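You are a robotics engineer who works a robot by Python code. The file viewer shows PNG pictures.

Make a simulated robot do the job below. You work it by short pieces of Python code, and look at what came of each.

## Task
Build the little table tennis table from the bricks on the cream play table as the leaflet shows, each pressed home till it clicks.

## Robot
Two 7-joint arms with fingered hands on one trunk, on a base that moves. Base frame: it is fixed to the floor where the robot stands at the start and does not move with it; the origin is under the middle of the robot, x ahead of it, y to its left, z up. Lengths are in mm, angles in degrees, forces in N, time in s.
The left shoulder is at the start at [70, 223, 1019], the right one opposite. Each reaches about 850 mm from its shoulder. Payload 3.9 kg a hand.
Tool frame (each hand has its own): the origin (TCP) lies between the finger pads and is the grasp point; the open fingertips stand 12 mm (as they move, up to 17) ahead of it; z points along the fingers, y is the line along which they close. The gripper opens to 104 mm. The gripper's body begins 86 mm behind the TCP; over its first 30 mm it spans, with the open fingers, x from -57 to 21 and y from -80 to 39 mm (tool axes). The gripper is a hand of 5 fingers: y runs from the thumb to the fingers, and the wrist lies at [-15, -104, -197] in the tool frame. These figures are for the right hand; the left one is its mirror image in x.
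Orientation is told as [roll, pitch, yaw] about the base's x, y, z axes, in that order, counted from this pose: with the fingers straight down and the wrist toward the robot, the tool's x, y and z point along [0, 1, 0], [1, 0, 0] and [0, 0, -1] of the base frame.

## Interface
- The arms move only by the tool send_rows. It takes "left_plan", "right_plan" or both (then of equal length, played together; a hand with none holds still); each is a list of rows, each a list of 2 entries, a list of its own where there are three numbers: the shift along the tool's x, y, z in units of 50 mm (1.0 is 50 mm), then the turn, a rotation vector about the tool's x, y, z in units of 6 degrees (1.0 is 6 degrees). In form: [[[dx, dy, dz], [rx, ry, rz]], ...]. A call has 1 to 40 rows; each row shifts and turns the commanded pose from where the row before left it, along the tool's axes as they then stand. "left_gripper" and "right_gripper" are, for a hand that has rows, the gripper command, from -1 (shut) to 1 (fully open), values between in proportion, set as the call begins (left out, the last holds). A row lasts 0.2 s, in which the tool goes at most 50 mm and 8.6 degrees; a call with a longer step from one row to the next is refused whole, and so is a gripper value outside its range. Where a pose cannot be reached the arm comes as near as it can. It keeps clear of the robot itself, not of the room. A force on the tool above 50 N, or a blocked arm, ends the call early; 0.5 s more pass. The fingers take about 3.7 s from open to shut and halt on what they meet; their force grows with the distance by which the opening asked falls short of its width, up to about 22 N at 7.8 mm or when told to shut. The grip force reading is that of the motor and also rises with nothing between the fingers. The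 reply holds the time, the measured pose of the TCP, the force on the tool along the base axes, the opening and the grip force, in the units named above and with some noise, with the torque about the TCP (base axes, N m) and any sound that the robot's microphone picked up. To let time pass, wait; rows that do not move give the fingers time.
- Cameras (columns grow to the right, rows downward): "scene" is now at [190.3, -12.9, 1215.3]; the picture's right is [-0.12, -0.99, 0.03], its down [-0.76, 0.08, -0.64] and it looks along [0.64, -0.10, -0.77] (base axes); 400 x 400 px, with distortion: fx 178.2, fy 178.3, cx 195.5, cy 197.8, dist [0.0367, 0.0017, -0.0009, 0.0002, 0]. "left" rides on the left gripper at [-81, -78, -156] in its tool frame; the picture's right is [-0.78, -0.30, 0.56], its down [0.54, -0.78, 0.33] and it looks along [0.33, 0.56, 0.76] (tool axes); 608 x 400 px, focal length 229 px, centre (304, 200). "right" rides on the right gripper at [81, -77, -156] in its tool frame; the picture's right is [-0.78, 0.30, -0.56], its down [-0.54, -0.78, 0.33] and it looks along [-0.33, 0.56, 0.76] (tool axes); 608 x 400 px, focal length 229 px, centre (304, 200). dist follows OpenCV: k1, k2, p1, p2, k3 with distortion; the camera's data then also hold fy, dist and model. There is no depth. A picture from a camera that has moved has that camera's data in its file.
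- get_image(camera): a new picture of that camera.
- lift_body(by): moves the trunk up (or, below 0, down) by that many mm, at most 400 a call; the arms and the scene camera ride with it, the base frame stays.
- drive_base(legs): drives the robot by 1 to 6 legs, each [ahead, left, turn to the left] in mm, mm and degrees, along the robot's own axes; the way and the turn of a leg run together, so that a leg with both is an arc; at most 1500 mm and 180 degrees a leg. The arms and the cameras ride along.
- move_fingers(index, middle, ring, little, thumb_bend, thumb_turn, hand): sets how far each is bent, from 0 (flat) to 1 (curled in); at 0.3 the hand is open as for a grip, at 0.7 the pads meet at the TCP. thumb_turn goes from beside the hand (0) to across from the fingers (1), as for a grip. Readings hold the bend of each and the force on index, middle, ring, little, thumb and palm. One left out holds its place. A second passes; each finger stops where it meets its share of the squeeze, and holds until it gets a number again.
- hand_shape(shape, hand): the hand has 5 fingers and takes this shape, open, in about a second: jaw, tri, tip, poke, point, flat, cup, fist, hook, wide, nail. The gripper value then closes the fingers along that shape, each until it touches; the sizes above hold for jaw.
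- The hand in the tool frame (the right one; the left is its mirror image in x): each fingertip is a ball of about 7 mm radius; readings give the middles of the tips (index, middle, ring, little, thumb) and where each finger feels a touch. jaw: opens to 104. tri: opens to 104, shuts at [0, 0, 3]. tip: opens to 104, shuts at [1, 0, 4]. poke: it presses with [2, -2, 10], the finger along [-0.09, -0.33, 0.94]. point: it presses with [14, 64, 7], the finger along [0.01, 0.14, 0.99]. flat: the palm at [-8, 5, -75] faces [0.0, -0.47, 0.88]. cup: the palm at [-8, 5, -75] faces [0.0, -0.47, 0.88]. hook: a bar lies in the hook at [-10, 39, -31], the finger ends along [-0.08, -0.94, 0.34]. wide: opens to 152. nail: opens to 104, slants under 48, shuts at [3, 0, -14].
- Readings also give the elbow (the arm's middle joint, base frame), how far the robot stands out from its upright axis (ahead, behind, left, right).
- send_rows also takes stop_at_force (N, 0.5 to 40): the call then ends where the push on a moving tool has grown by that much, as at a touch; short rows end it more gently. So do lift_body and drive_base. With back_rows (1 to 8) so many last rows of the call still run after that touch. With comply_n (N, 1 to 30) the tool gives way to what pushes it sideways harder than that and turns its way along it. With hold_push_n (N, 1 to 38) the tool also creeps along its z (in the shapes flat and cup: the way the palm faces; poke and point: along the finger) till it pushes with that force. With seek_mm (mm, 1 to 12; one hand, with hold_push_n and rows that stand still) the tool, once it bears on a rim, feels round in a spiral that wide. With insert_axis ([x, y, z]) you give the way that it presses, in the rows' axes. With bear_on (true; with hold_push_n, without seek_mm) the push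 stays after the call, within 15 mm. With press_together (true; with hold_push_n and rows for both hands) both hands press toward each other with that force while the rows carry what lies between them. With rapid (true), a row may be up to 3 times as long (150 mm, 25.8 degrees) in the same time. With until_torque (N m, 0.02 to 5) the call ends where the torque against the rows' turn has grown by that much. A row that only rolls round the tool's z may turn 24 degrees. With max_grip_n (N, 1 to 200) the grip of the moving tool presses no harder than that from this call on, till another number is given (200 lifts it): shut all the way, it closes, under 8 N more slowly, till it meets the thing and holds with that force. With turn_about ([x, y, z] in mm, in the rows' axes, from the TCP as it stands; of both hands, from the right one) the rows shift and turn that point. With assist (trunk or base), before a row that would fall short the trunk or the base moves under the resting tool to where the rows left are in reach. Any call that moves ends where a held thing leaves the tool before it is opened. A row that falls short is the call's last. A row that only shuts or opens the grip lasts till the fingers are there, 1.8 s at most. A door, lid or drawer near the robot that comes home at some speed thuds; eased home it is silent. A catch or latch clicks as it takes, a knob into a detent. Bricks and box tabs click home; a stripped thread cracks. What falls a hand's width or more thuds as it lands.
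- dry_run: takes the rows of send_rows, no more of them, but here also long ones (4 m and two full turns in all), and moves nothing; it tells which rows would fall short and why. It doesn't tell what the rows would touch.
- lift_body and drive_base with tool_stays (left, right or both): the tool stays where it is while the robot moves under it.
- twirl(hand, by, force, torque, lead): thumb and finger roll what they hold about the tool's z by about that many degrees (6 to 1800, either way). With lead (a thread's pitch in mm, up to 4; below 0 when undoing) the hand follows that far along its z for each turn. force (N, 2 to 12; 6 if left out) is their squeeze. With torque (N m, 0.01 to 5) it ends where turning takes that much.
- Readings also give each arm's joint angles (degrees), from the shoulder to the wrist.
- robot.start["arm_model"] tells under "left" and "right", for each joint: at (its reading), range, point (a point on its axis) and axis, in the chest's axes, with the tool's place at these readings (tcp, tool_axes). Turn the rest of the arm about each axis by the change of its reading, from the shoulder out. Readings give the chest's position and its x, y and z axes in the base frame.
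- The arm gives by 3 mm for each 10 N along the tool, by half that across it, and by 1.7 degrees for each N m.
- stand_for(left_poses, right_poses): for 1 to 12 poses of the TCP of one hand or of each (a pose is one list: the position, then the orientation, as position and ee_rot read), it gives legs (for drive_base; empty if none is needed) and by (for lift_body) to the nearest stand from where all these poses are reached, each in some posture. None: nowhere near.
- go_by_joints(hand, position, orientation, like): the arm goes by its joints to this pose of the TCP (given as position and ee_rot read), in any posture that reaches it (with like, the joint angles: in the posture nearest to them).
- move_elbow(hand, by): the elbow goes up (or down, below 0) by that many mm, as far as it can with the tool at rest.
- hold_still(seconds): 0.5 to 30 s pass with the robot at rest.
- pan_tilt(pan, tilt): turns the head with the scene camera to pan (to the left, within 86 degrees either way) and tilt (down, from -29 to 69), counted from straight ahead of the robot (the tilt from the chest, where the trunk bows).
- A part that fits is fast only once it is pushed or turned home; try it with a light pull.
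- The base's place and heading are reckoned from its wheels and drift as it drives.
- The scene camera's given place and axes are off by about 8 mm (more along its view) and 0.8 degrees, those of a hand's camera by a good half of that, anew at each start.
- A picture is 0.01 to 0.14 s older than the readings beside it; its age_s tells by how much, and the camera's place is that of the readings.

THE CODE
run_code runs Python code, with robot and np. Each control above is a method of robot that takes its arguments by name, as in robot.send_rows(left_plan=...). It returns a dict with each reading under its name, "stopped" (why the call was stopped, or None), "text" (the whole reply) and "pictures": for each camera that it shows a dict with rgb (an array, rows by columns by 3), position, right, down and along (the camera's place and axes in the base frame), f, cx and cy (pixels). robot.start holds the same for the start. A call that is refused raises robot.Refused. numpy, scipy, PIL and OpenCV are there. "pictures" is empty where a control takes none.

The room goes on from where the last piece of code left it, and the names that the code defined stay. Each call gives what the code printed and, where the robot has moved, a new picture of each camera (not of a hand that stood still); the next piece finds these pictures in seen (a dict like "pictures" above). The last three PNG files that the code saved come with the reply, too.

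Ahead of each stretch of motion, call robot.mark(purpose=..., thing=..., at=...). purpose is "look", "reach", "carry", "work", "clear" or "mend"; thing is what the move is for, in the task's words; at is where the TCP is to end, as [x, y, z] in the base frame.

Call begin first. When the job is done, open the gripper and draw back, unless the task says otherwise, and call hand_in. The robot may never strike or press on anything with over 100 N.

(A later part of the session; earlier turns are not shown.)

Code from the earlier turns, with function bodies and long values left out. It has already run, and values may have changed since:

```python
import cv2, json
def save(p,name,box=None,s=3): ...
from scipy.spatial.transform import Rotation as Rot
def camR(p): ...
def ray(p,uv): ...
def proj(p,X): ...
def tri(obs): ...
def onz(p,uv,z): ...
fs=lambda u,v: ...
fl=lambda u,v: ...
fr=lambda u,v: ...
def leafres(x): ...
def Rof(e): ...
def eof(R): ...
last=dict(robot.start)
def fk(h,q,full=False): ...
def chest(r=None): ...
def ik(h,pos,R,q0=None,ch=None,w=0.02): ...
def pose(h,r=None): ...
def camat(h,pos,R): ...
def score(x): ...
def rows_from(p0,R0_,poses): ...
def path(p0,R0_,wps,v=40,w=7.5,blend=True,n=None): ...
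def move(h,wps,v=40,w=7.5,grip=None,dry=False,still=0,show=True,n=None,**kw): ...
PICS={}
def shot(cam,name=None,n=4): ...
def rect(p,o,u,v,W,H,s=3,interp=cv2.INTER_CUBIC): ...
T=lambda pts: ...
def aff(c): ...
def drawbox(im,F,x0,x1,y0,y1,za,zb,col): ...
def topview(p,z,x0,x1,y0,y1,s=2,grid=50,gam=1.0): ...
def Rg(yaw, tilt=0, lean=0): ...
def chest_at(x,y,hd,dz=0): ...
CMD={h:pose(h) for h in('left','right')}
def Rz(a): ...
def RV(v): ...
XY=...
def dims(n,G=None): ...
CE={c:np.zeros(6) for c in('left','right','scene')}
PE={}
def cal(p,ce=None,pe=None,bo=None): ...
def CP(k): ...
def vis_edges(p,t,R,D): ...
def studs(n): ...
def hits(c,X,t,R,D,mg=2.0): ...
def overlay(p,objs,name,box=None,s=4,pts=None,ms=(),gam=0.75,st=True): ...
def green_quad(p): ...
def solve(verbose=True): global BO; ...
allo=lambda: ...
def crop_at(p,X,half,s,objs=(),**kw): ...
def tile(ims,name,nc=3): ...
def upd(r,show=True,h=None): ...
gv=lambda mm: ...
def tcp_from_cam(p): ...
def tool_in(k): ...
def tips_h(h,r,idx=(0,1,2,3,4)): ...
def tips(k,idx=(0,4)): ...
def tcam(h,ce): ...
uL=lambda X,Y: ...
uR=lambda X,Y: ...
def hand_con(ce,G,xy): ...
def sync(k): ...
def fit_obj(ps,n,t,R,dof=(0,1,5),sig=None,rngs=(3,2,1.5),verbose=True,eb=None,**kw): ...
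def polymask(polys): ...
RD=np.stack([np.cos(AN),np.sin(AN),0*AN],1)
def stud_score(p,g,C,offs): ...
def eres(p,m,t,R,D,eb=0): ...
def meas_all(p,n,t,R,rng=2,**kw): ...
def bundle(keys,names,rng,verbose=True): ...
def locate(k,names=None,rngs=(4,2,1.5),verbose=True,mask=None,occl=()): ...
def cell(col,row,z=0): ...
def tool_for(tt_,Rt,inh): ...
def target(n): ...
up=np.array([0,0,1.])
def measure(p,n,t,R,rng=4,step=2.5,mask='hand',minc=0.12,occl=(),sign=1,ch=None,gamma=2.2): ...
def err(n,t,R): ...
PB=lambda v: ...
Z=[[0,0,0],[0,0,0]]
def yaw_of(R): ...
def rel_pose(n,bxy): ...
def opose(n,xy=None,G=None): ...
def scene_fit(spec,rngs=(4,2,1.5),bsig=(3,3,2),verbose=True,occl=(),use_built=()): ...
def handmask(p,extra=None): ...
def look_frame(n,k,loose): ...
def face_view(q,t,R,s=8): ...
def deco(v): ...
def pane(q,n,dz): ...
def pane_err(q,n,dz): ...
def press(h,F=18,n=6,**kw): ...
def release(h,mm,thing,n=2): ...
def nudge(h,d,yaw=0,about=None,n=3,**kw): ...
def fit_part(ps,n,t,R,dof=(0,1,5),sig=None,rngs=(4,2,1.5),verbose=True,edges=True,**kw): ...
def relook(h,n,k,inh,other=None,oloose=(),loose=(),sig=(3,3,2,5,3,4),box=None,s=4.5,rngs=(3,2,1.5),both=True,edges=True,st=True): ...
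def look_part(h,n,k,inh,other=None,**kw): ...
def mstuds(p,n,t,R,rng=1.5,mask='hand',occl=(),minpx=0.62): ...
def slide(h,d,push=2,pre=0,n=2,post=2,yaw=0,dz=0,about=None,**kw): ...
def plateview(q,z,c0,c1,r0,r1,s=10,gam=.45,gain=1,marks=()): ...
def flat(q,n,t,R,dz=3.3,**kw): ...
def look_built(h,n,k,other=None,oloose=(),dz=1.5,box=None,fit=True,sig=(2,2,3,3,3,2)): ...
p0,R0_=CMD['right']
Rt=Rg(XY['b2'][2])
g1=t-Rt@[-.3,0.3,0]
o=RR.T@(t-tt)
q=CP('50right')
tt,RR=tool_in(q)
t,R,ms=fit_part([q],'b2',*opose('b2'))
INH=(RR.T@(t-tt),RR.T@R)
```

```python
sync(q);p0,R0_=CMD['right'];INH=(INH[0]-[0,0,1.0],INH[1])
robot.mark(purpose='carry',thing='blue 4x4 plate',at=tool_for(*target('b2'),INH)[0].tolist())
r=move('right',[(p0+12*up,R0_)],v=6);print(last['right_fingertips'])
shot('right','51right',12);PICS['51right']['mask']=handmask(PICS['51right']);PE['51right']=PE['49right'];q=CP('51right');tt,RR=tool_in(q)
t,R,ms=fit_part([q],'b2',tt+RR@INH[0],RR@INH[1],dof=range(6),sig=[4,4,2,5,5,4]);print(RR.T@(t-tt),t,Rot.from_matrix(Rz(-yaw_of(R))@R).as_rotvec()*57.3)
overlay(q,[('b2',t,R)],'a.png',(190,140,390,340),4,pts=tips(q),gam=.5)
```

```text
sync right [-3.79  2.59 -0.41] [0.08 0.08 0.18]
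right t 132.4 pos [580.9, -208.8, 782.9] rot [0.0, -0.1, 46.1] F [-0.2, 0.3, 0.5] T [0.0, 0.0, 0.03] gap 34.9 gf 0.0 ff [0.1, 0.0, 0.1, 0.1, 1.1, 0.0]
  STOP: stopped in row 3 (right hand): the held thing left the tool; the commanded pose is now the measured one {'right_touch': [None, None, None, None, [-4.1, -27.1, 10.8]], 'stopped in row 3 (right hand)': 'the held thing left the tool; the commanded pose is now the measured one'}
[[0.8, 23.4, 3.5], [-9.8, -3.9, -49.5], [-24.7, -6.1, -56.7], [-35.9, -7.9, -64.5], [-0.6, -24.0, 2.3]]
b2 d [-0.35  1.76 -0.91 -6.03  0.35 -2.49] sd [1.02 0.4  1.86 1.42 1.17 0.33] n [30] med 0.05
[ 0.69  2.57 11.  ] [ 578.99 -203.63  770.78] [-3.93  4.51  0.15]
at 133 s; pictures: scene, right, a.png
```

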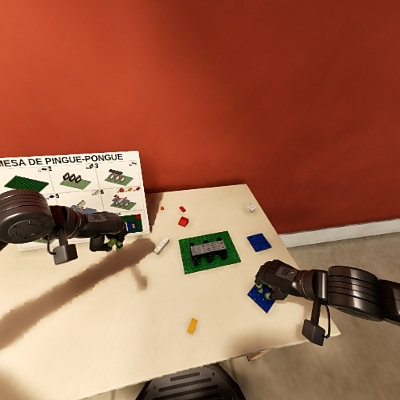

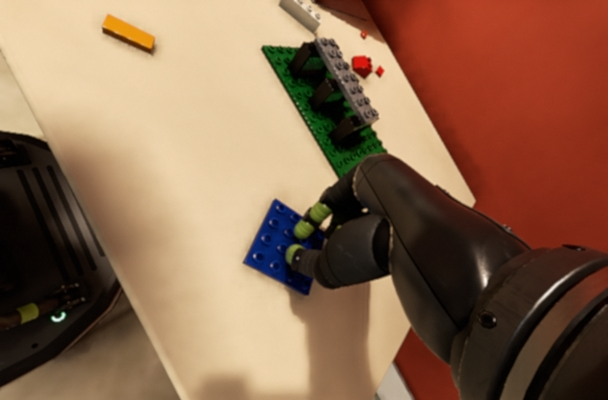

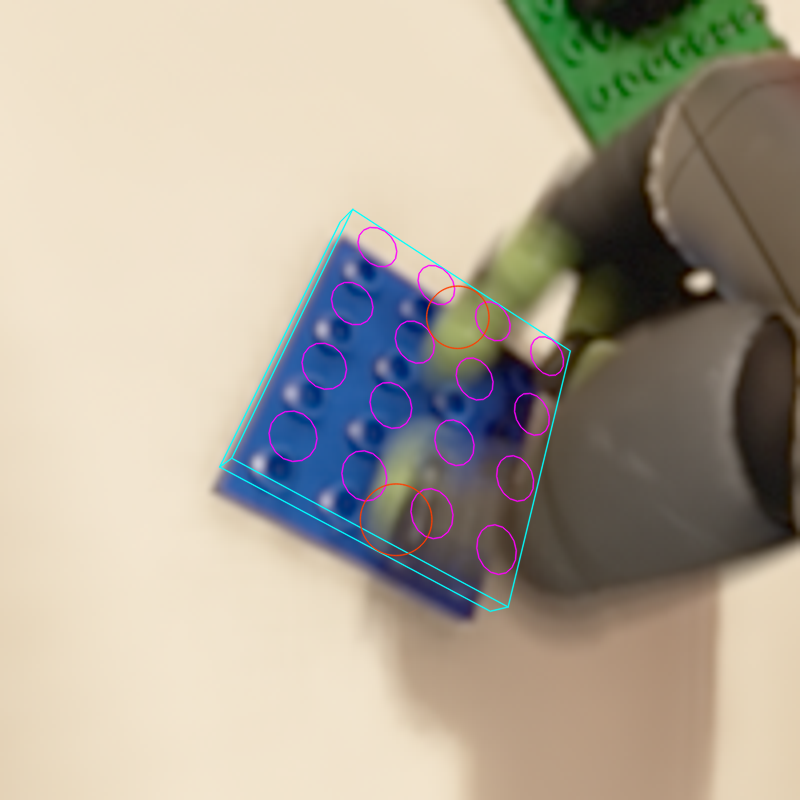

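```python
shot('right','52right',12);PICS['52right']['mask']=handmask(PICS['52right']);PE['52right']=PE['49right'];q=CP('52right')
q['mask']=np.maximum(q['mask'],polymask([[(300,215),(330,215),(330,290),(282,290),(285,245)]]))
t,R=opose('b2');t,R,ms=fit_part([q],'b2',t+[1,2,0],R,rngs=(6,4,2,1.5));XY['b2']=np.array([t[0],t[1],yaw_of(R)])
sync(q);Rt=Rg(XY['b2'][2]);g1=t-Rt@[2.2,1.0,0]
robot.mark(purpose='mend',thing='blue 4x4 plate',at=g1.tolist())
move('right',[(g1+28*up,Rt)],n=1)
upd(robot.hand_shape(shape='nail',hand='right'),h='right')
upd(robot.send_rows(right_plan=[Z]*6,right_gripper=gv(19)),h='right');print(last['right_fingertips'])
assert last['right_finger_gap']<40
move('right',[(g1+8*up,Rt)],v=10);print(last['right_fingertips'])
shot('right','53right',16);PICS['53right']['mask']=handmask(PICS['53right']);q=locate('53right',['b2']);tt,RR=tool_in(q);o=RR.T@(t-tt);print(o,eof(RR),XY['b2'])
VO={'right':np.array([0,2.4,-.8]),'left':np.array([0,0,-1.])}
def tips(k,idx=(0,4)):
    q=CP(k) if isinstance(k,str) else k;t,R=tool_in(q);f=np.array(q['read'][q['cam']+'_fingertips']);return [(t+R@(f[i]+VO[q['cam']]),6.5) for i in idx]
overlay(q,[('b2',t,R)],'a.png',(220,170,360,310),7,pts=tips(q),gam=.5)
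```

```text
b2 d [ 0.46 -2.39 -1.07] sd [0.06 0.06 0.14] n [58] med 0.05
sync right [-3.2   2.8  -1.12] [0.07 0.01 0.2 ]
right t 134.0 pos [583.2, -210.5, 787.3] rot [0.0, -0.2, 45.3] F [1.2, 0.1, 0.4] T [0.0, 0.0, 0.03] gap 0.0 gf 7.8 ff [0.1, 0.0, 0.0, 0.0, 0.0, 0.0]
right t 134.9 pos [583.1, -210.4, 787.2] rot [0.0, -0.2, 45.3] F [0.4, 0.6, 0.2] T [0.02, 0.03, 0.02] gap 92.2 gf 0.1 ff [0.0, 0.0, 0.1, 0.1, 0.0, 0.1]
right t 137.9 pos [583.1, -210.5, 787.2] rot [0.0, -0.2, 45.3] F [-0.7, -0.3, -0.7] T [0.02, -0.02, 0.01] gap 19.1 gf 0.1 ff [0.0, 0.1, 0.1, 0.1, 0.0, 0.0]
  STOP: None {'left_mean force': [-0.01, -0.06, 0.05], 'right_mean force': [0.03, 0.04, 0.16]}
[[3.3, 16.5, -14.7], [-8.9, -3.8, -46.4], [-25.2, -6.6, -55.9], [-35.7, -8.6, -62.5], [1.7, -17.0, -14.9]]
right t 139.0 pos [582.9, -210.2, 767.8] rot [0.0, -0.2, 45.3] F [-0.3, -0.5, -0.4] T [-0.01, -0.01, 0.0] gap 19.1 gf 0.1 ff [0.0, 0.0, 0.0, 0.0, 0.1, 0.0]
[[3.3, 16.5, -14.7], [-8.9, -3.8, -46.4], [-25.2, -6.6, -55.9], [-35.7, -8.6, -62.5], [1.7, -17.0, -14.9]]
53right pe [-1.22 -0.96  0.1   0.02  0.03 -0.23] {'b2': 62} med 0.37
[2.66 3.06 6.91] [ 0.08 -0.07 45.26] [ 579.56 -206.45   45.51]
at 139 s; pictures: scene, right, a.png
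```

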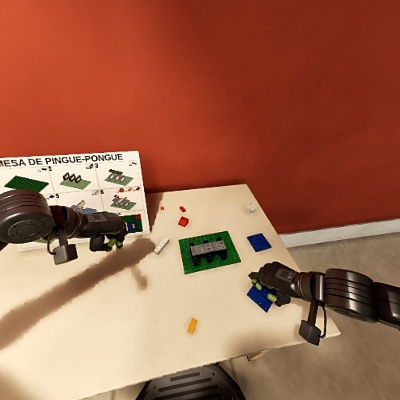

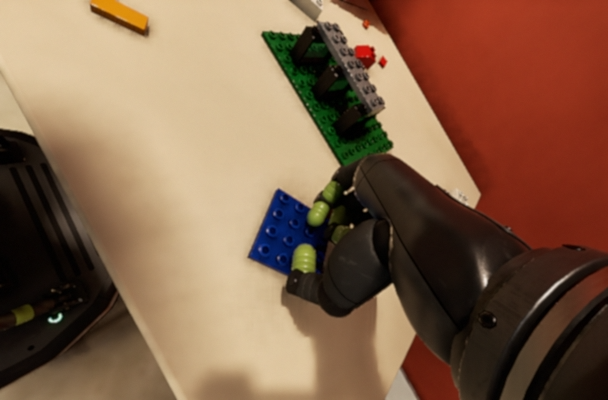

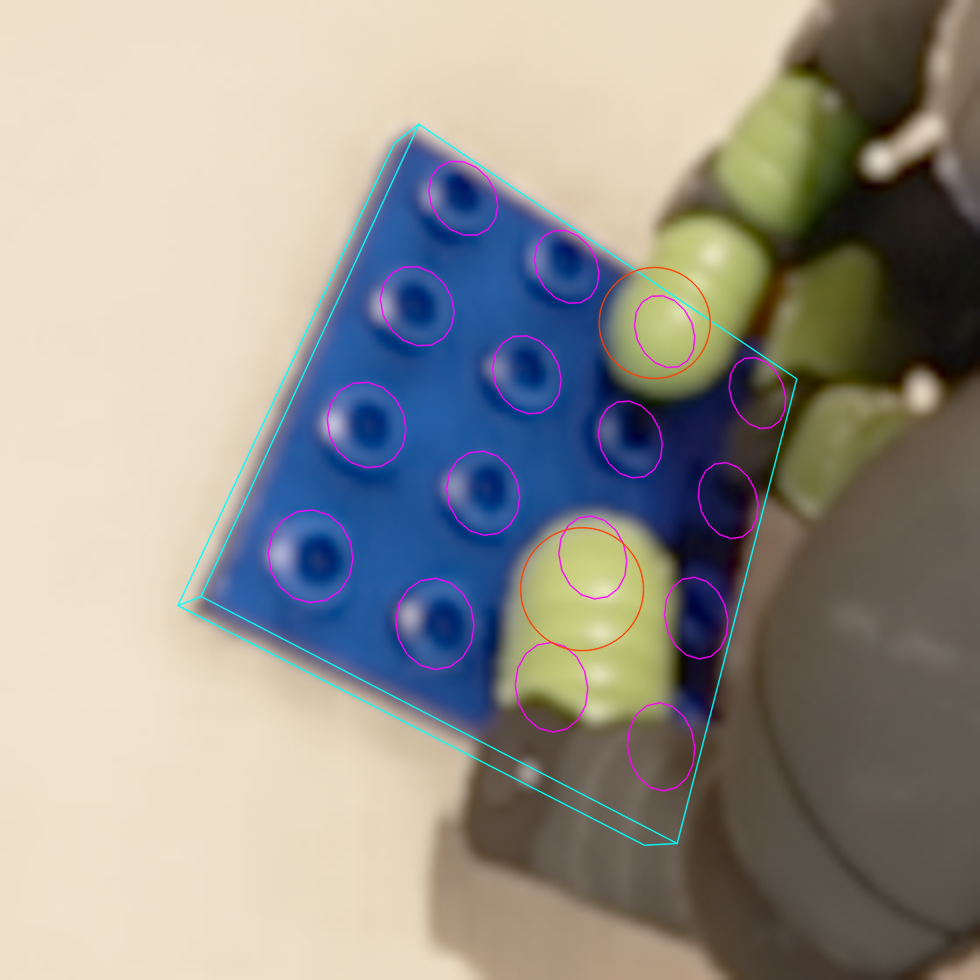

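```python
VO['right']=np.array([-1.5,2.3,-.8])
t,R,ms=fit_part([q],'b2',t,R);XY['b2']=np.array([t[0],t[1],yaw_of(R)]);o=RR.T@(t-tt);dy=yaw_of(R)-eof(RR)[2];print(o,dy)
r=upd(robot.send_rows(right_plan=[[[(o[0]-1.0)/50,(o[1]-2.0)/50,2/50],[0,0,-np.clip(dy-1.5,-3,3)/6]]]+[Z]*6,hold_push_n=3),h='right');CMD['right']=pose('right');print(last['right_fingertips'])
shot('right','54right',16);PICS['54right']['mask']=handmask(PICS['54right']);q=locate('54right',['b2']);tt,RR=tool_in(q);o=RR.T@(t-tt);print(o)
overlay(q,[('b2',t,R)],'a.png',(220,170,360,310),5,pts=tips(q),gam=.5)
```

```text
b2 d [0.45 0.36 1.94] sd [0.05 0.05 0.13] n [63] med 0.05
[2.6  3.63 6.91] 2.1866684289649143
right t 140.8 pos [583.2, -209.8, 761.7] rot [0.0, -0.2, 45.8] F [0.5, 0.9, 1.2] T [0.0, -0.03, 0.02] gap 19.2 gf 0.0 ff [1.9, 0.0, 0.0, 0.1, 1.9, 0.0]
  STOP: None {'left_mean force': [-0.17, -0.01, -0.08], 'right_mean force': [0.41, 0.19, 1.32], 'right_touch': [[-0.8, 21.1, -8.9], None, None, None, [2.8, -21.0, -9.0]]}
[[3.2, 15.8, -14.4], [-8.9, -3.8, -46.4], [-25.2, -6.6, -55.9], [-35.7, -8.6, -62.5], [1.7, -17.0, -14.9]]
54right pe [-2.4  -0.67  0.28 -0.01  0.07  0.05] {'b2': 61} med 0.09
[ 0.55  2.07 -0.06]
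at 141 s; pictures: scene, right, a.png
```

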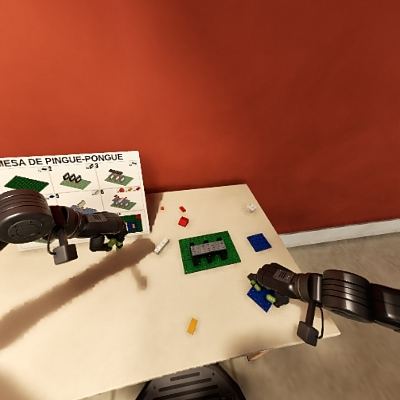

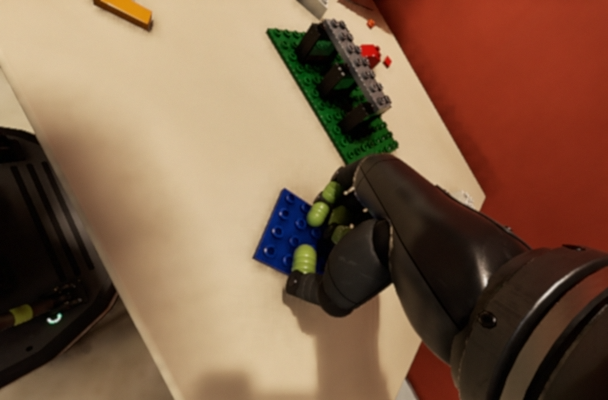

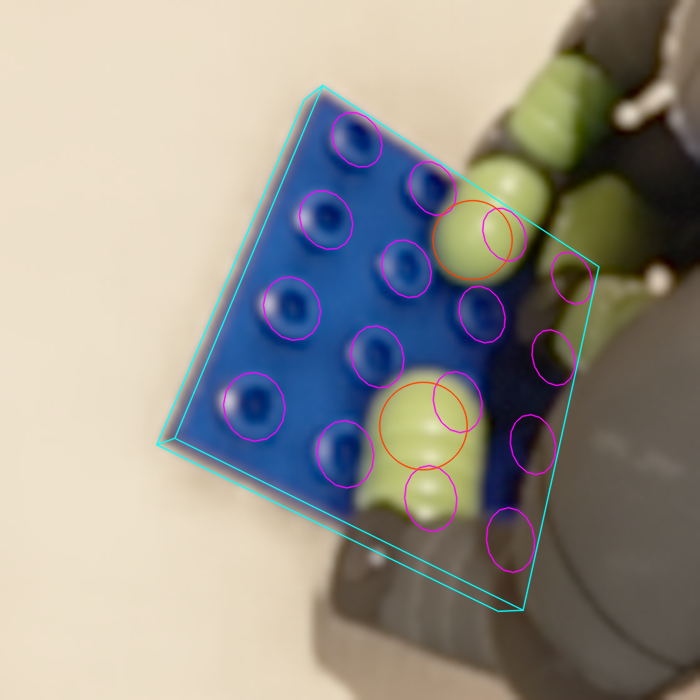

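```python
r=press('right',5,2)
r=press('right',5,6,right_gripper=-1,max_grip_n=8);print(last['right_fingertips'])
shot('right','55right',16);PICS['55right']['mask']=handmask(PICS['55right']);PE['55right']=PE['54right'];q=CP('55right');tt,RR=tool_in(q)
t,R,ms=fit_part([q],'b2',*opose('b2'));INH=(RR.T@(t-tt),RR.T@R);print(INH[0],yaw_of(R)-eof(RR)[2])
overlay(q,[('b2',t,R)],'a.png',(220,170,360,310),5,pts=tips(q),gam=.5)
```

```text
right t 141.5 pos [583.5, -209.8, 761.9] rot [0.0, -0.2, 45.8] F [-0.2, -0.9, 4.2] T [-0.01, 0.02, 0.02] gap 18.4 gf 0.0 ff [1.9, 0.1, 0.0, 0.0, 3.9, 0.0]
  STOP: None {'left_mean force': [0.09, 0.23, 0.12], 'right_mean force': [0.29, -0.04, 4.14], 'right_touch': [[-0.7, 21.8, -9.2], None, None, None, [3.3, -21.3, -8.8]]}
right t 143.3 pos [583.3, -210.5, 760.4] rot [0.0, -0.1, 45.8] F [-0.7, -1.4, 5.3] T [-0.01, 0.09, 0.04] gap 17.2 gf 8.3 ff [8.5, 0.0, 0.0, 0.1, 11.1, 0.1]
  STOP: None {'left_mean force': [0.14, 0.05, 0.05], 'right_mean force': [-0.56, -0.84, 5.23], 'right_touch': [[3.1, 10.4, -6.7], None, None, None, [4.9, -14.9, -8.7]]}
[[3.2, 15.8, -14.4], [-7.8, -3.3, -58.3], [-25.2, -5.6, -64.1], [-36.3, -6.9, -70.3], [1.8, -16.2, -15.1]]
b2 d [ 0.11 -0.35 -1.  ] sd [0.05 0.06 0.13] n [61] med 0.07
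[ 0.32  2.58 -0.32] 0.38905110655217356
at 143 s; pictures: scene, a.png
```

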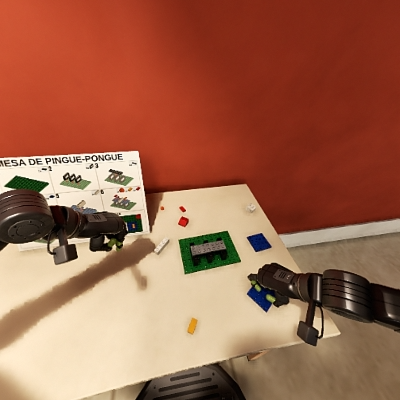

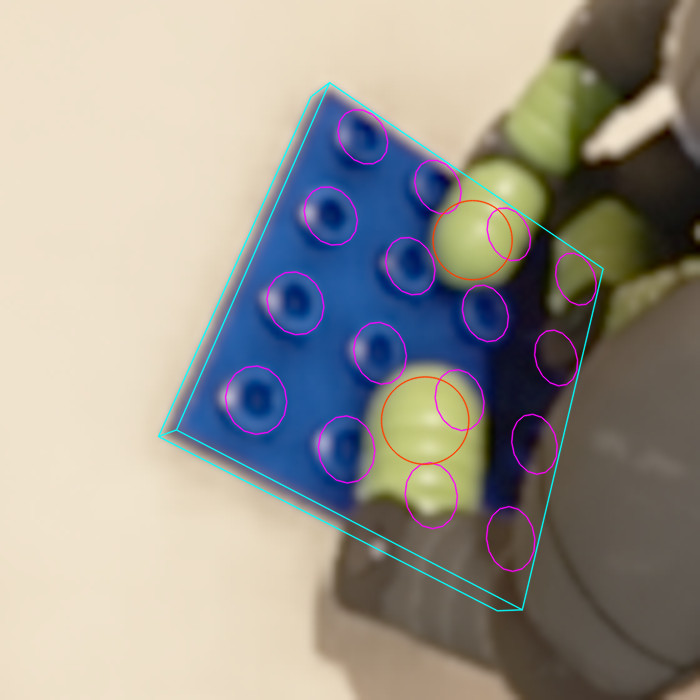

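```python
sync(q);p0,R0_=CMD['right']
robot.mark(purpose='carry',thing='blue 4x4 plate',at=tool_for(*target('b2'),INH)[0].tolist())
r=move('right',[(p0+16*up,R0_)],v=8);print(last['right_fingertips'])
shot('right','56right',12);PICS['56right']['mask']=handmask(PICS['56right']);PE['56right']=PE['54right'];q=CP('56right');tt,RR=tool_in(q)
t,R,ms=fit_part([q],'b2',tt+RR@INH[0],RR@INH[1],dof=range(6),sig=[4,4,2,5,5,4]);print(RR.T@(t-tt),t,Rot.from_matrix(Rz(-yaw_of(R))@R).as_rotvec()*57.3)
overlay(q,[('b2',t,R)],'a.png',(220,170,360,310),5,pts=tips(q),gam=.5)
```

```text
sync right [-4.75  1.98 -0.64] [0.02 0.18 0.25]
right t 144.3 pos [583.0, -209.2, 776.8] rot [0.0, -0.1, 45.8] F [0.2, 0.2, -0.1] T [0.0, -0.02, -0.03] gap 15.8 gf 3.7 ff [6.7, 0.0, 0.0, 0.0, 3.9, 0.0]
  STOP: None {'right_touch': [[3.2, 11.2, -7.6], None, None, None, [4.4, -11.8, -8.0]]}
[[2.9, 15.5, -13.0], [-7.6, -2.8, -54.8], [-24.9, -6.0, -63.0], [-36.3, -6.7, -68.0], [1.8, -16.2, -15.1]]
b2 d [ 2.36  0.99 -3.19 -1.6  -0.72 -1.45] sd [0.65 0.18 1.38 1.28 0.63 0.31] n [58] med 0.08
[-0.78  4.9   2.87] [ 583.75 -204.25  771.82] [-1.67  0.66  0.01]
at 144 s; pictures: scene, right, a.png
```

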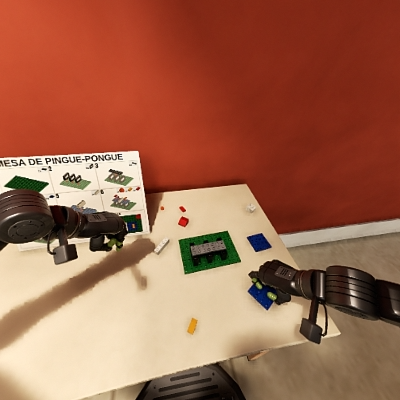

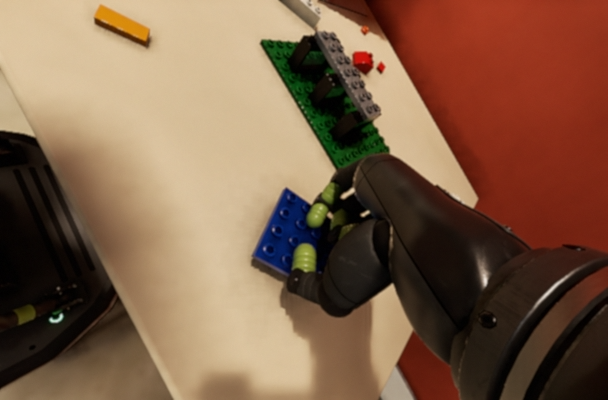

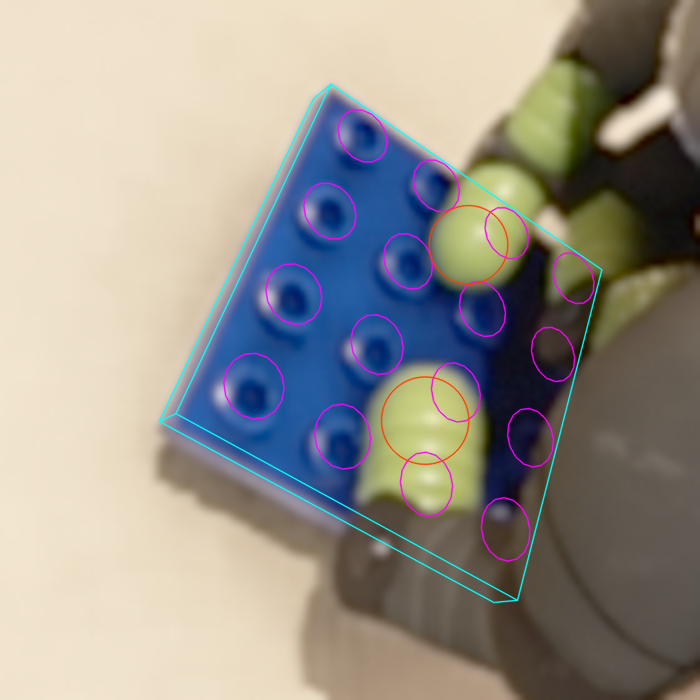

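```python
def stud_total(q,n,t,R):
    g=np.log(q['rgb'].sum(2)+25);s=0;k=0
    for l in studs(n):
        C=t+R@(l+[0,0,3.5]);uv=proj(q,C+RD*5.5).astype(int)
        if q['mask'][np.clip(uv[:,1],0,399),np.clip(uv[:,0],0,607)].any():continue
        s+=stud_score(q,g,C,np.zeros((1,3)))[0];k+=1
    return s/max(k,1)
def multi(q,n,t,R,piv,axes,angs=(-12,-6,0,6,12),**kw):
    out=[]
    for a in angs:
        for b in angs:
            Q=RV(axes[:,0]*a+axes[:,1]*b);t1,R1,ms=fit_part([q],n,piv+Q@(t-piv),Q@R,dof=range(6),sig=[2,2,1.5,5,5,3],verbose=False,rngs=(3,1.5),**kw);out.append((stud_total(q,n,t1,R1),t1,R1,ms))
    out.sort(key=lambda x:-x[0]);print([round(o[0],3) for o in out[:6]]);return out[0][1:]
t,R,ms=multi(q,'b2',tt+RR@INH[0],RR@INH[1],tt+RR@[1,2,-8],RR,angs=(-8,0,8))
print(RR.T@(t-tt),t,Rot.from_matrix(Rz(-yaw_of(R))@R).as_rotvec()*57.3)
shot('scene','56scene',16)
tile([overlay(q,[('b2',t,R)],None,(220,170,360,310),5,pts=tips(q),gam=.5,ms=ms),crop_at(CP('56scene'),t,35,10,objs=[('b2',t,R)],gam=.5)],'a.png')
```

```text
[np.float32(0.814), np.float32(0.806), np.float32(0.793), np.float32(0.789), np.float32(0.788), np.float32(0.781)]
[-0.58  4.49  1.91] [ 583.32 -204.4   772.79] [-2.24  1.21  0.02]
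at 144 s; pictures: a.png
```

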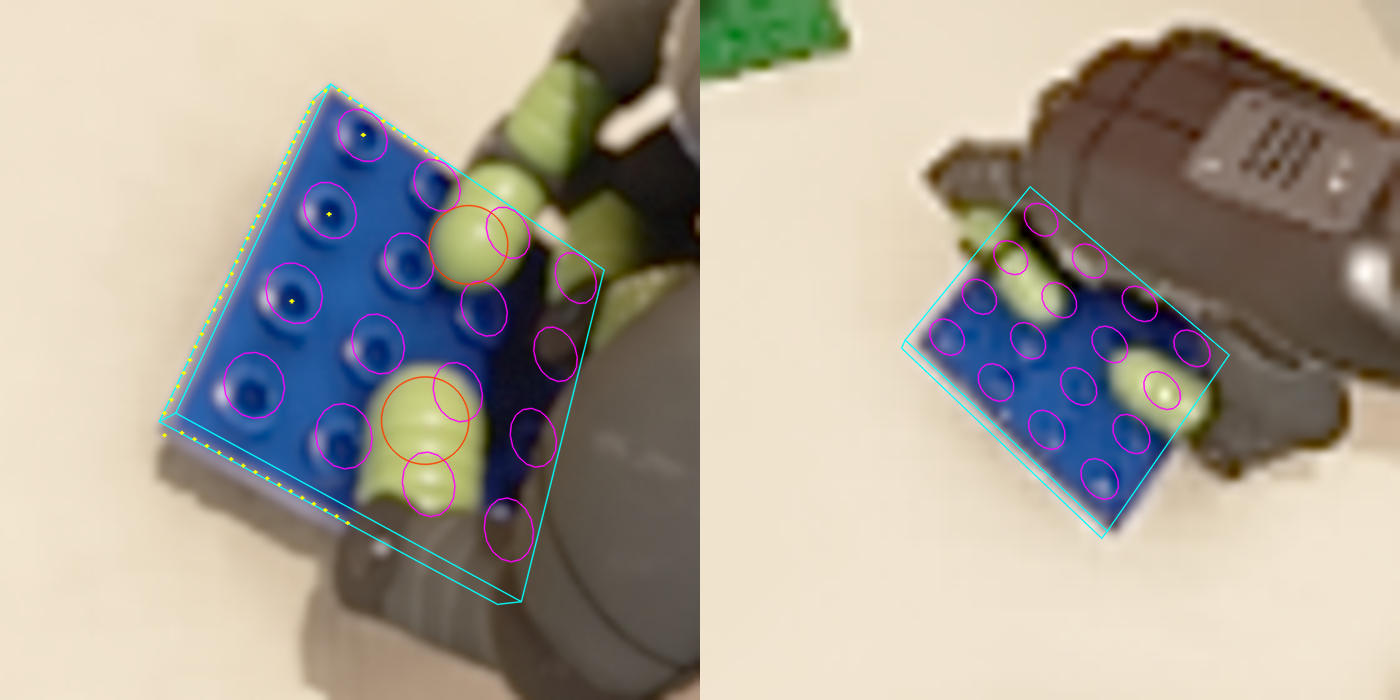

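```python
t,R,ms=fit_part([q],'b2',tt+RR@INH[0],RR@INH[1],dof=range(6),sig=[2,2,1,3,3,3],edges=False,rngs=(3,1.5));print(RR.T@(t-tt),Rot.from_matrix(Rz(-yaw_of(R))@R).as_rotvec()*57.3)
sync(q);p0,R0_=CMD['right'];pt,Rt=tool_for(*target('b2'),INH);print(pt,eof(Rt))
wp=[(np.array([630,-165,pt[2]+20]),Rg(34)),(pt+22*up,Rt),(pt+14*up,Rt)]
r=move('right',wp,v=20,w=6,dry=True);assert 'every row' in r['text']
r=move('right',wp,v=20,w=6);print(last['right_fingertips'])
q,t,R,INHt=look_part('right','b2','57',INH,'left',oloose=['ot','rt'],edges=False,sig=(2,2,.7,2,2,3))
```

```text
b2 d [-0.47  0.29  0.04  0.99 -0.92 -0.67] sd [1.07 0.3  0.92 1.53 2.32 0.52] n [8] med 0.04
[ 0.86  2.54 -0.36] [-0.02 -1.33 -0.  ]
sync right [ 1.25  1.29 -1.06] [-0.04 -0.02  0.  ]
[703.51 -89.65 810.96] [ 0.14  0.01 14.52]
every row is in reach
right fingertips at the last pose, as now bent (base frame): [[720.0, -85.0, 838.0], [706.0, -100.0, 880.0], [707.0, -117.0, 888.0], [709.0, -129.0, 893.0], [690.0, -94.0, 840.0]]
right t 147.6 pos [704.7, -89.9, 825.3] rot [-0.1, -0.3, 14.6] F [0.4, 0.5, -0.2] T [-0.02, 0.02, 0.0] gap 15.8 gf 3.2 ff [5.9, 0.0, 0.1, 0.0, 3.4, 0.0]
  STOP: None {'right_touch': [[3.1, 11.9, -7.7], None, None, None, [3.1, -12.2, -7.7]]}
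[[2.9, 15.5, -13.0], [-7.6, -2.8, -54.8], [-24.9, -6.0, -63.0], [-36.6, -7.5, -68.1], [1.8, -16.2, -15.1]]
base [715.7  -52.41  15.29] moved [2.54 1.24 0.38] {'57right': [-2.18, -0.29, -1.0, 0.08, 0.04, -0.07], '57left': [-1.56, -0.11, -0.35, 0.01, 0.17, 0.02]} {'57right:base': 132, '57right:grey': 16, '57left:base': 114, '57left:ot': 43, '57left:rt': 12} med 0.1
b2 off (plate axes) [-2.74  0.27 12.18] rot [-0.3  -0.24 -0.18]
b2 d [-0.42  0.33  0.09  0.62 -1.31 -0.72] sd [0.76 0.38 0.66 1.65 1.19 0.48] n [8] med 0.05
b2 off (plate axes) [-2.98  0.72 12.27] rot [-0.05 -1.67 -0.9 ]
in hand [ 0.76  2.34 -0.41] tcp [703.58 -88.92 823.13]
at 148 s; pictures: scene, right, a.png
```

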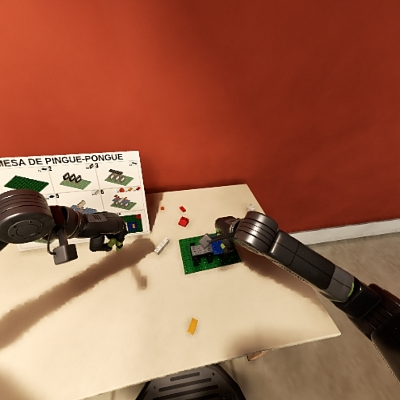

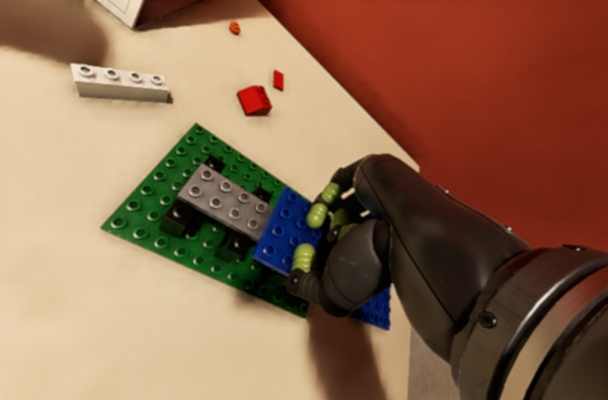

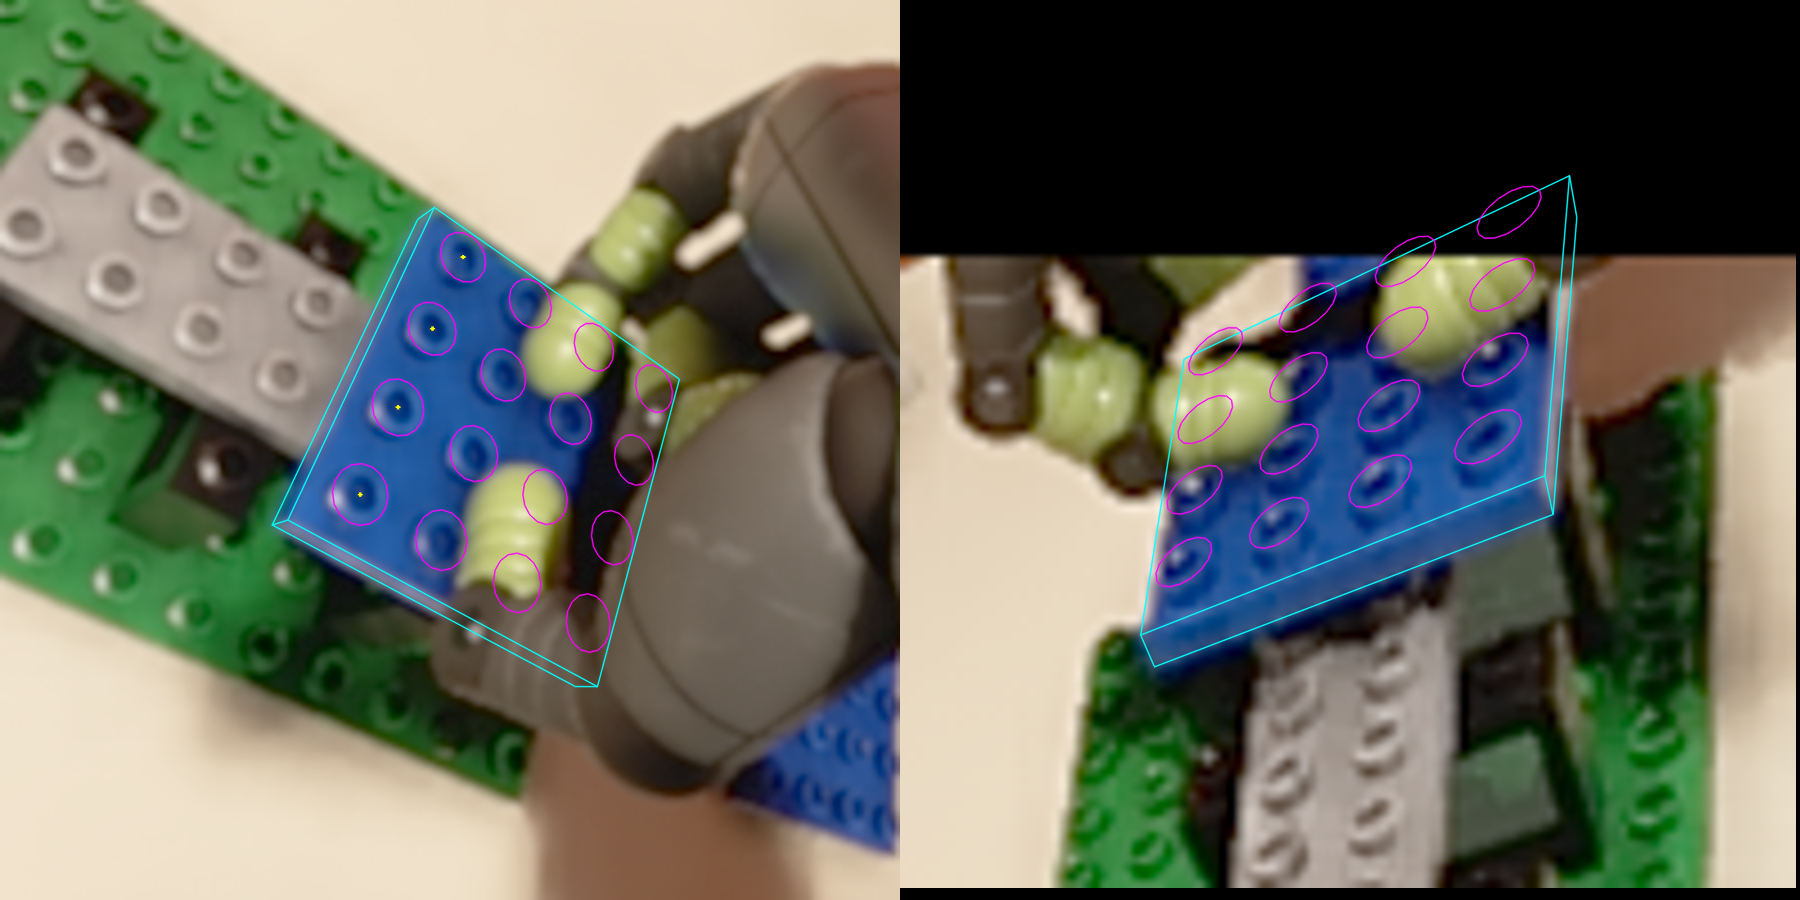

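```python
def handmask(p,extra=None):
    h=p['cam'];c=tcam(h,CE[h]);f=np.array(p['read'][h+'_fingertips'])+VO[h];ui,ut=proj(c,f[[0,4]])
    mx=(lambda u:(607-u[0],u[1])) if h=='left' else (lambda u:tuple(u))
    ui,ut=np.array(mx(ui)),np.array(mx(ut));I=lambda u:tuple(np.int32(np.round(u)))
    m=polymask([[(325,168),(365,145),(400,145),(520,215),(608,235),(608,400),(450,400),(395,300),(370,300),(320,322),(308,280),(320,225)]])
    if p['read'][h+'_shape']=='nail' and f[0,2]<-8:
        cv2.line(m,I(ui),I(ui+[12,-22]),1,18);cv2.line(m,I(ui+[12,-22]),(345,180),1,24);cv2.line(m,I(ut),I(ut+[-2,16]),1,24);cv2.line(m,I(ut+[-4,26]),(325,300),1,30)
    elif p['read'][h+'_shape']=='poke':
        cv2.fillPoly(m,[np.array([(350,165),(288,230),(285,260),(305,310),(340,322),(380,280)])],1)
    else:
        cv2.line(m,I(ui),(345,180),1,20);cv2.line(m,I(ut),(320,290),1,32)
    if extra is not None:
        for n,t,R in extra:
            D=dims(n)+[3,3,3];uv=proj(c,t+np.array([[a*D[0]/2,b*D[1]/2,z*D[2]] for a in(-1,1) for b in(-1,1) for z in(0,1)])@R.T)
            cv2.fillConvexPoly(m,cv2.convexHull(np.int32([mx(u) for u in uv])),1)
    return m[:,::-1].copy() if h=='left' else m
INH=(np.array([0.5,2.5,0.]),INH[1]@Rz(-0.5))
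sync(q);slide('right',(2.6,-0.4),yaw=0.7,dz=-4,n=2,post=5,push=2.5)
q,t,R,INHt=look_part('right','b2','58',INH,'left',oloose=['ot','rt'],edges=False,sig=(2,2,.7,2,2,3));flat(q,'b2',t,R,edges=False);
```

```text
sync right [ 0.07  0.73 -1.83] [-0.23 -0.31  0.19]
right t 149.6 pos [707.5, -91.4, 816.7] rot [-0.1, -0.2, 15.1] F [-0.1, -0.7, 4.7] T [-0.03, 0.0, -0.02] gap 16.4 gf 7.6 ff [9.3, 0.0, 0.1, 0.0, 8.3, 0.0]
  STOP: None {'left_mean force': [-0.14, 0.12, -0.02], 'right_mean force': [0.2, -0.73, 1.9], 'right_touch': [[3.9, 11.1, -7.4], None, None, None, [4.6, -12.8, -8.5]]}
base [715.58 -52.45  15.12] moved [-0.12 -0.04 -0.17] {'58right': [-0.29, -0.56, -0.43, 0.05, -0.04, -0.06], '58left': [-1.58, -0.16, -0.41, 0.01, 0.16, 0.03]} {'58right:base': 132, '58right:grey': 12, '58left:base': 112, '58left:ot': 43, '58left:rt': 12} med 0.1
b2 off (plate axes) [-0.15 -0.26  3.25] rot [-0.23 -0.25 -0.06]
b2 d [ 0.52  0.05  0.31  0.29 -1.03  0.35] sd [0.61 0.31 0.64 1.26 0.93 0.42] n [10] med 0.08
b2 off (plate axes) [ 0.42 -0.34  3.56] rot [-0.21 -1.33  0.29]
in hand [ 0.41  3.07 -0.31] tcp [706.12 -88.94 814.52]
b2 d [-0.36  0.02 -0.33] sd [0.21 0.12 0.43] n [10] med 0.07
b2 off (plate axes) [ 0.22 -0.37  3.3 ] rot [ 0.    0.   -0.03]
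at 150 s; pictures: scene, right, a.png
```

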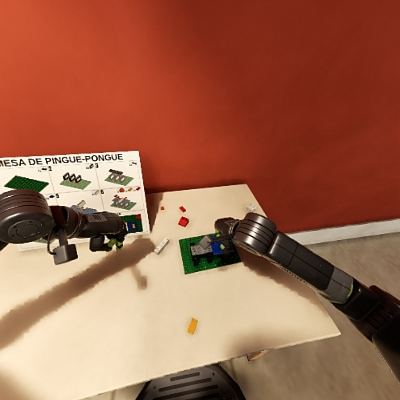

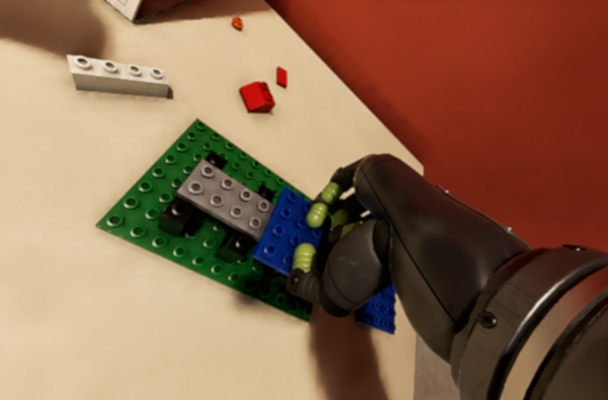

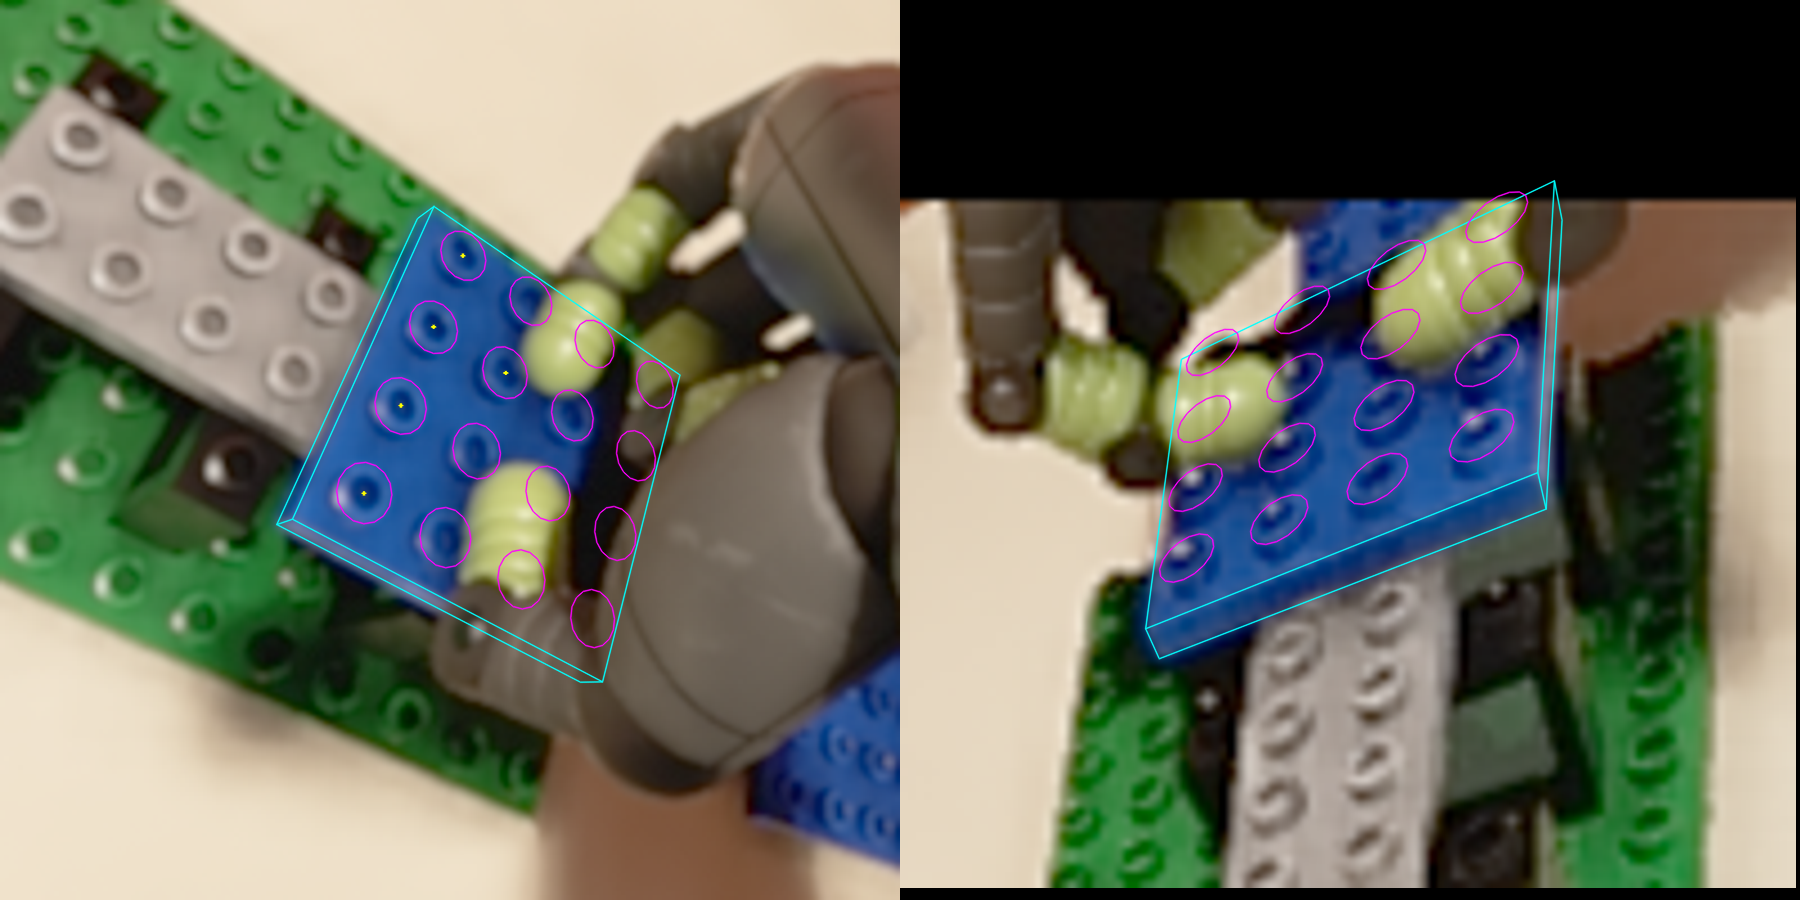

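```python
robot.mark(purpose='work',thing='blue 4x4 plate',at=(CMD['right'][0]-3*up).tolist())
r=press('right',22,7,max_grip_n=15)
q,t,R,INHt=look_part('right','b2','59',(INH[0]-[0,0,1],INH[1]),'left',oloose=['ot','rt'],edges=False,sig=(2,2,2,2,2,3));flat(q,'b2',t,R,dz=0,edges=False);
```

```text
right t 151.1 pos [707.0, -91.3, 812.5] rot [-0.1, -0.9, 15.0] F [-1.3, -4.4, 23.0] T [0.02, 0.12, -0.05] gap 17.1 gf 14.4 ff [29.5, 0.0, 0.0, 0.0, 40.7, 0.0]
  STOP: None {'left_mean force': [0.05, -0.17, -0.17], 'right_mean force': [-1.02, -3.18, 16.06], 'right_touch': [[3.1, 13.9, -7.8], None, None, None, [2.3, -14.6, -8.7]]}
base [715.48 -52.53  15.11] moved [-0.1  -0.08 -0.01] {'59right': [-1.34, 0.07, -1.06, 0.13, -0.01, -0.04], '59left': [-1.11, 0.83, 0.74, 0.01, -0.02, 0.03]} {'59right:base': 132, '59right:grey': 16, '59left:base': 107, '59left:ot': 46, '59left:rt': 12} med 0.1
b2 off (plate axes) [-0.2  -0.51  1.27] rot [-0.05 -0.89 -0.21]
b2 d [ 0.68 -0.14  1.13  0.64 -0.46  0.39] sd [1.11 0.4  1.4  1.79 1.25 0.54] n [8] med 0.04
b2 off (plate axes) [ 0.46 -0.8   2.4 ] rot [ 0.45 -1.5   0.18]
in hand [ 0.22  3.17 -2.12] tcp [706.05 -89.27 811.51]
b2 d [-0.69  0.02 -1.  ] sd [0.27 0.18 0.48] n [8] med 0.1
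b2 off (plate axes) [ 1.13 -1.9   0.  ] rot [ 0.    0.   -0.83]
at 151 s; pictures: scene, right, a.png
```

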